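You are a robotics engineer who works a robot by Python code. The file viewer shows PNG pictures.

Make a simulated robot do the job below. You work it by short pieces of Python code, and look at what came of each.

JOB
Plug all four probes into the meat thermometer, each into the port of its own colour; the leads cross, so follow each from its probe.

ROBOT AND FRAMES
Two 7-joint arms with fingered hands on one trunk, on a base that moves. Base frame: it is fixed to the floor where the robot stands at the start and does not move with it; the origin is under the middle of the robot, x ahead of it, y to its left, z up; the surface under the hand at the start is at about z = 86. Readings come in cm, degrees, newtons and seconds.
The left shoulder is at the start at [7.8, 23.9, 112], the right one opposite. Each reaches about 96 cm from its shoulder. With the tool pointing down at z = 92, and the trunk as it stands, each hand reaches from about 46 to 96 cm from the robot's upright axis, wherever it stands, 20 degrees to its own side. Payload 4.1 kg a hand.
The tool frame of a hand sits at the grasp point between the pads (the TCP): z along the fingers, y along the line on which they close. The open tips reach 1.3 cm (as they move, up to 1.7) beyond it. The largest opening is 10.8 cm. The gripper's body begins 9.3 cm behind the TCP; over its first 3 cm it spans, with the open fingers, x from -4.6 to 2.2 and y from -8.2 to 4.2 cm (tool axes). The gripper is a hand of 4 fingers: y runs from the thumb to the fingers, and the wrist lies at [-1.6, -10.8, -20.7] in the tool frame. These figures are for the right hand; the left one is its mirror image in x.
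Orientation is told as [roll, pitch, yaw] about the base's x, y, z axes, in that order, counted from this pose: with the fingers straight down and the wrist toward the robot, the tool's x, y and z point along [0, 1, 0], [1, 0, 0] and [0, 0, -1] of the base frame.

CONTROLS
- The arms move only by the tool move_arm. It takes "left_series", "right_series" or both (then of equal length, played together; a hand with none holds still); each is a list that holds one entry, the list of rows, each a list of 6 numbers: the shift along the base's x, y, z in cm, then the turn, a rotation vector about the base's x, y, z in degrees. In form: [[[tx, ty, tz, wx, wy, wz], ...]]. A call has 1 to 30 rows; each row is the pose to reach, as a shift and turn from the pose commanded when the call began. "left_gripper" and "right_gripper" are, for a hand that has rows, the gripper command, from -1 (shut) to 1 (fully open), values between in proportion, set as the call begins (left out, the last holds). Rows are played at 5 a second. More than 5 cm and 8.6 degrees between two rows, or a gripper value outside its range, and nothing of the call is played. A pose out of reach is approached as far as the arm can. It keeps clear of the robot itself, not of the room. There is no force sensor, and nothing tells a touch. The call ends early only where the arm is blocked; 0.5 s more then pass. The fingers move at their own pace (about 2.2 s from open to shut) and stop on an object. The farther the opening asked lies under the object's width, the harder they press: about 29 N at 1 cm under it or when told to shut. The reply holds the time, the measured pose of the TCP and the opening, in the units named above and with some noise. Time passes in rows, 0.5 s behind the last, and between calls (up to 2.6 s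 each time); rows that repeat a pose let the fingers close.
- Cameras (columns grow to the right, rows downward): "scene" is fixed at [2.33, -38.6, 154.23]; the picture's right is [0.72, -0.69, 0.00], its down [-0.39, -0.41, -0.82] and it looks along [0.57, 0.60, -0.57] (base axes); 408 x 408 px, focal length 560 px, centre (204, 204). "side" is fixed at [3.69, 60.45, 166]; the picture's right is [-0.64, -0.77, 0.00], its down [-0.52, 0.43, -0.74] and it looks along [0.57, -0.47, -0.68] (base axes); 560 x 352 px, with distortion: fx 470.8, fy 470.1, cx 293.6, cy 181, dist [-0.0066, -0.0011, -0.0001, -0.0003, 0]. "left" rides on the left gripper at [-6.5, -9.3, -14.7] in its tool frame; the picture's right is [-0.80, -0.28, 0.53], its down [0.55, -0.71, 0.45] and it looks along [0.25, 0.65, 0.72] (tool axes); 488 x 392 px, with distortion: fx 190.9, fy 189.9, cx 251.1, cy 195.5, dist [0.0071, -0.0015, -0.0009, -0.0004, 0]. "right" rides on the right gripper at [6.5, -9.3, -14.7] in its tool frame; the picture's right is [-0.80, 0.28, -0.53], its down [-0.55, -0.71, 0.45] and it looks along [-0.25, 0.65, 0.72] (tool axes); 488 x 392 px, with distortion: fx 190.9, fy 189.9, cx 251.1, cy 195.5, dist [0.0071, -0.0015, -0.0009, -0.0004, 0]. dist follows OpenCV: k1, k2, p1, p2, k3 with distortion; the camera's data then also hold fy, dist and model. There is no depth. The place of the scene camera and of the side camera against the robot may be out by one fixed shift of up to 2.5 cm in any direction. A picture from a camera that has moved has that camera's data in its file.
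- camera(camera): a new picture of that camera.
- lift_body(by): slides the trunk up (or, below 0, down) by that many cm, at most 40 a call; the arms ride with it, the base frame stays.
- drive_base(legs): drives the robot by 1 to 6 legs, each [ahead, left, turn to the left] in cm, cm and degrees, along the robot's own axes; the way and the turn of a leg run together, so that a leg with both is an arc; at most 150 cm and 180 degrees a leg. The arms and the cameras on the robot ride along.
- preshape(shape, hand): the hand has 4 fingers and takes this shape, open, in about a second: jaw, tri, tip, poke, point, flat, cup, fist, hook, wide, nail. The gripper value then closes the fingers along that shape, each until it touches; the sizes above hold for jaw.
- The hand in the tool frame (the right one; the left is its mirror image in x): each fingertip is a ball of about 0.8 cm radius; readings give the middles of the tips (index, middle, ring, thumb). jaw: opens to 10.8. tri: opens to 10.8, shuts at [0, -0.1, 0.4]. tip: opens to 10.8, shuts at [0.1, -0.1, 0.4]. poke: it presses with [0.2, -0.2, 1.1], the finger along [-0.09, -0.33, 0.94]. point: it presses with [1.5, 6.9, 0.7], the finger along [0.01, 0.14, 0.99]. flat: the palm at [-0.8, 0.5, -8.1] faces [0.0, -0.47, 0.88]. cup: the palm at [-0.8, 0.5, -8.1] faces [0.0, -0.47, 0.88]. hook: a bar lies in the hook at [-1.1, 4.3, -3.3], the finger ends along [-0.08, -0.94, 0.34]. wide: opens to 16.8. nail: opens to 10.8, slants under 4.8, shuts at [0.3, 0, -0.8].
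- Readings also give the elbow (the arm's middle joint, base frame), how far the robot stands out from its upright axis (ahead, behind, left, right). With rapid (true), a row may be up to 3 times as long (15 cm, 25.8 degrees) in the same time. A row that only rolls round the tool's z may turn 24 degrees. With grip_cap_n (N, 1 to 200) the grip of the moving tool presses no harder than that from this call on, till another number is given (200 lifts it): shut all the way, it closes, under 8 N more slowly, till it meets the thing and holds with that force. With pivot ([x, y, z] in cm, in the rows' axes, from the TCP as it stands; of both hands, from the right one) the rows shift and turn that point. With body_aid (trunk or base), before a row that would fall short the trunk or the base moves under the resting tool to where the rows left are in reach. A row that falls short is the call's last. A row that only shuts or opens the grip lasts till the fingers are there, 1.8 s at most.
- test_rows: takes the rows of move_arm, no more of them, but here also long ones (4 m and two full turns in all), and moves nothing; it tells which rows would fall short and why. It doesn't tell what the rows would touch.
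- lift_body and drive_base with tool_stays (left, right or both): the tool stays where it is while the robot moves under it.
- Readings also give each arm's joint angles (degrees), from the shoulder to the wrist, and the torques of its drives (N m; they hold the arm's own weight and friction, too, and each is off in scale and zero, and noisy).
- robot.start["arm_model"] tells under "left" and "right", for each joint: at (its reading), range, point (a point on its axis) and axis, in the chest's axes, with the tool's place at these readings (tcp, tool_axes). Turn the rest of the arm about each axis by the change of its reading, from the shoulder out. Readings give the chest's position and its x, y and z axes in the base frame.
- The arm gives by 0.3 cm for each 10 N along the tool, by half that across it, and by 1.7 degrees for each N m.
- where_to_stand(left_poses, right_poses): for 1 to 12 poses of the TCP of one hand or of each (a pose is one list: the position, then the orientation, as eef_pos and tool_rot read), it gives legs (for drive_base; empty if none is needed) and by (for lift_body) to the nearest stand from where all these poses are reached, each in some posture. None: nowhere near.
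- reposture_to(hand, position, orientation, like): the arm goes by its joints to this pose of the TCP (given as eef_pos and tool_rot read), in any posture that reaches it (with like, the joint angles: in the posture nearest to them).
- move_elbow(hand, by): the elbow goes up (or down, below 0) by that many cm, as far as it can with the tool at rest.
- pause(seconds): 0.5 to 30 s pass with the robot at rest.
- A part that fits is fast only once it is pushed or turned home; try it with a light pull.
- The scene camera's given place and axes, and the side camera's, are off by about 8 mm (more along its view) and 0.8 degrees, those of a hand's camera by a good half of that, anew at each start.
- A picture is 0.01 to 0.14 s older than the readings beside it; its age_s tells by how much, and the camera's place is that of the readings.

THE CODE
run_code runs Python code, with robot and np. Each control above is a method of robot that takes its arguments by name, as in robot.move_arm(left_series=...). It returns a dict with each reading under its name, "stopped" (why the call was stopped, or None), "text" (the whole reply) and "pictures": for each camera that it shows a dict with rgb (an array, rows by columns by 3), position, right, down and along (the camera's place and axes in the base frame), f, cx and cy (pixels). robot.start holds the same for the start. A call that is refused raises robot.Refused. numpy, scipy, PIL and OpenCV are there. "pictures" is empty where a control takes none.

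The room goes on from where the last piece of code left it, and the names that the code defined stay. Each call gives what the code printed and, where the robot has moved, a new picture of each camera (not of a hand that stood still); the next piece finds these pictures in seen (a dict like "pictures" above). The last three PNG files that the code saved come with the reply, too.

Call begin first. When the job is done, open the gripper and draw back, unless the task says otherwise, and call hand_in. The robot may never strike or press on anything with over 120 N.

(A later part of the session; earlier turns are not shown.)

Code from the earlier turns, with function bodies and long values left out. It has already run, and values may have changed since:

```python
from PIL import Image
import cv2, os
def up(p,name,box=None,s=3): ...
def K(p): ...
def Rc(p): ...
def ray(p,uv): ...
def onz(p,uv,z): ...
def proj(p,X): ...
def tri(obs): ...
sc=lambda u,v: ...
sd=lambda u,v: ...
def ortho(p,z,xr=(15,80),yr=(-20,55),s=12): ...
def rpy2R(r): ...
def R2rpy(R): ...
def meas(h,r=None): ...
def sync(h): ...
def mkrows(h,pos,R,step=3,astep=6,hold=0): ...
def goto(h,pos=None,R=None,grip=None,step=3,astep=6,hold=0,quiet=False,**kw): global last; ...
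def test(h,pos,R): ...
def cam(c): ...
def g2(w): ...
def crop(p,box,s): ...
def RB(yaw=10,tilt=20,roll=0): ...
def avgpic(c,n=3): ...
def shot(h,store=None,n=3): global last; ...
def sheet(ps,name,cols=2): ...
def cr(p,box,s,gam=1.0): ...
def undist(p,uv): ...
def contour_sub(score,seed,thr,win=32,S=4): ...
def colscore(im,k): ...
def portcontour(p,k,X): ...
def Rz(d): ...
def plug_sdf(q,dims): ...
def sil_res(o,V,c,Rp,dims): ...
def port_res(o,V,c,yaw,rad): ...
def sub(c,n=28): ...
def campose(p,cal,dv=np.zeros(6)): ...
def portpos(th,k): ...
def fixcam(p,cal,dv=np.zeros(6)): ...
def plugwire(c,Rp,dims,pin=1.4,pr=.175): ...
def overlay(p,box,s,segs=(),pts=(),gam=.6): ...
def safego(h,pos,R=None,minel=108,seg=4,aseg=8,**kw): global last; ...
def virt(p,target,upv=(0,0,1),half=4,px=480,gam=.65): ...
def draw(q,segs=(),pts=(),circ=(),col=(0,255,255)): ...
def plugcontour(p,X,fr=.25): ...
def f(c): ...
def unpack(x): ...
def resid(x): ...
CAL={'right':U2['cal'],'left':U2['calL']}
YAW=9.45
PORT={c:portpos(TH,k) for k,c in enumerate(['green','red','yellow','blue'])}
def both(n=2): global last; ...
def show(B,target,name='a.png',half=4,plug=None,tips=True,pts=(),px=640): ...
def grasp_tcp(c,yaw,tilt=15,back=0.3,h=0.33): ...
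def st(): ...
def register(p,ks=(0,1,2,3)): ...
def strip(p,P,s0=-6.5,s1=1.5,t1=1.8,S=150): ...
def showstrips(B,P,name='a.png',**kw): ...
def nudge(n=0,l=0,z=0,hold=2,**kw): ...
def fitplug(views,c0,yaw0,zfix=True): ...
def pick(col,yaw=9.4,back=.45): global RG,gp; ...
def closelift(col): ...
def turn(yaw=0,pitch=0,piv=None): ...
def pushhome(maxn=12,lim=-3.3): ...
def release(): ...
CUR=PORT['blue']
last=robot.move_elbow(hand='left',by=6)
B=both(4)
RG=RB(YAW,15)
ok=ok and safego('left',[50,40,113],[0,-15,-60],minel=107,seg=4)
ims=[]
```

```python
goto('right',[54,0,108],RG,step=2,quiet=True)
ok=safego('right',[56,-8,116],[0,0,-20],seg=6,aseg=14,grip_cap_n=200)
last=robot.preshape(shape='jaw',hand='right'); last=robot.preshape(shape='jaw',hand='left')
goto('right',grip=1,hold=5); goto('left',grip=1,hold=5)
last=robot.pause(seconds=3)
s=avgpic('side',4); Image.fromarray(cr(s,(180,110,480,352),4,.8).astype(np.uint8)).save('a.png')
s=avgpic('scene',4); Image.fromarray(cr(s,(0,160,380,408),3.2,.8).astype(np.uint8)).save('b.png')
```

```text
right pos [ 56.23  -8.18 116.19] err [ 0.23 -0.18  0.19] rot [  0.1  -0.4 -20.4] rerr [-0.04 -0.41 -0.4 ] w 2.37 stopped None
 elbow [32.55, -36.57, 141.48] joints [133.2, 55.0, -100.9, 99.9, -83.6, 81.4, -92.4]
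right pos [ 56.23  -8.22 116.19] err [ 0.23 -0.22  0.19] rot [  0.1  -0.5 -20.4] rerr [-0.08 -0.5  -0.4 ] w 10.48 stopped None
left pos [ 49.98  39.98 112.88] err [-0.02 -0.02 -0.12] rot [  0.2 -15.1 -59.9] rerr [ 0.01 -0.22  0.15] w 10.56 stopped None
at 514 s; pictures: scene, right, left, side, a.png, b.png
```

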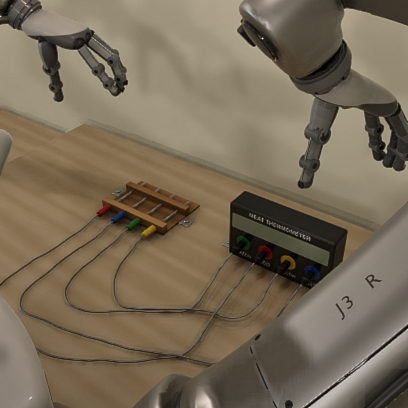

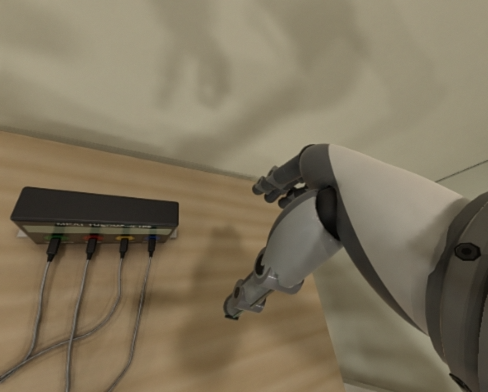

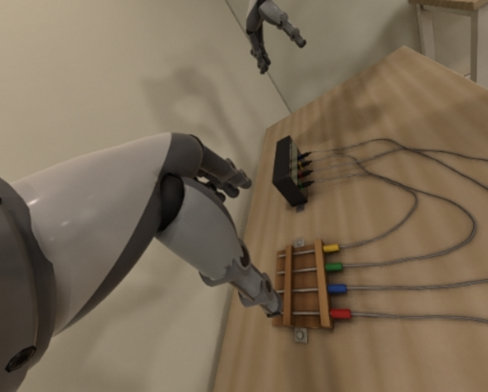

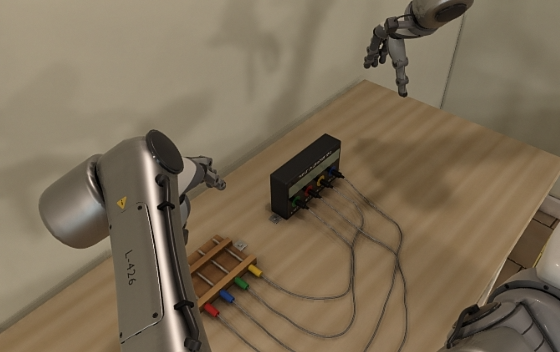

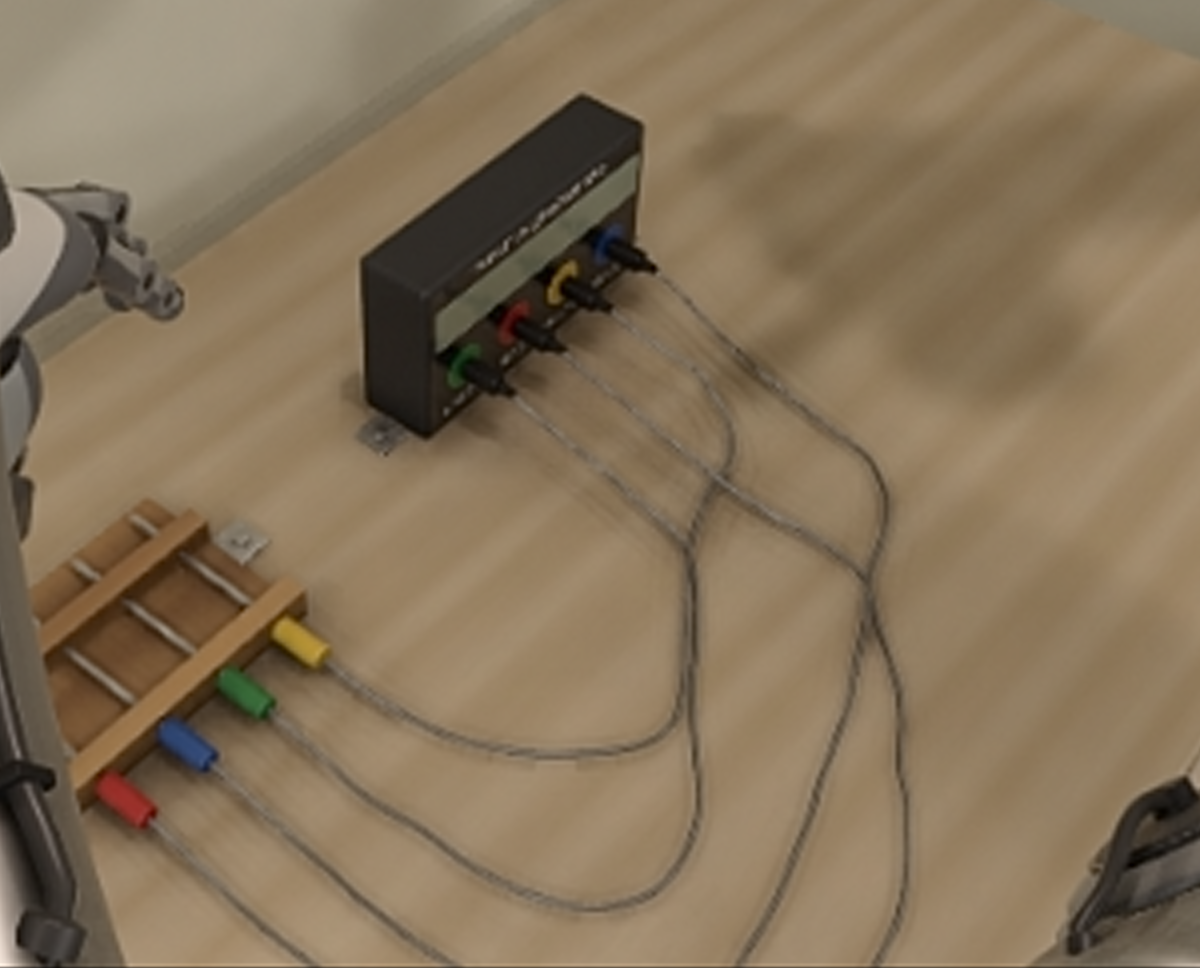

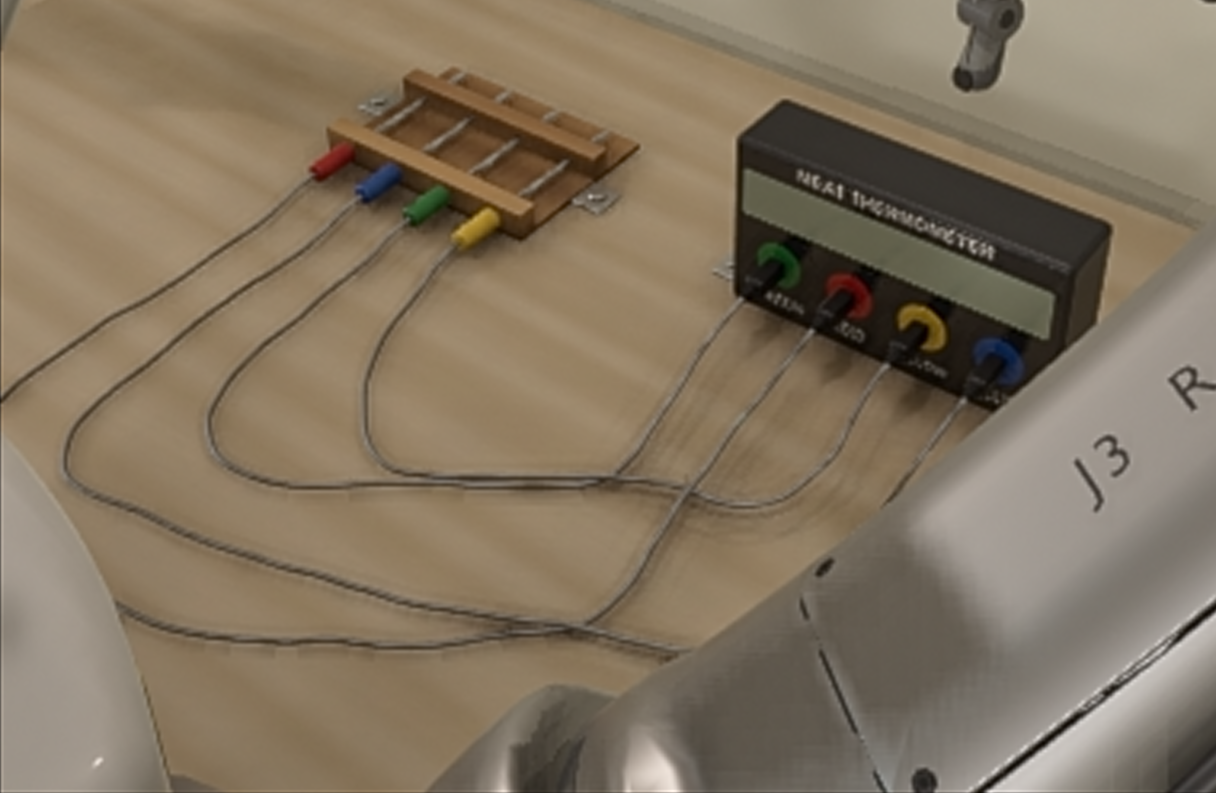

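Request:
hand_in()

```text
Handed in.
```

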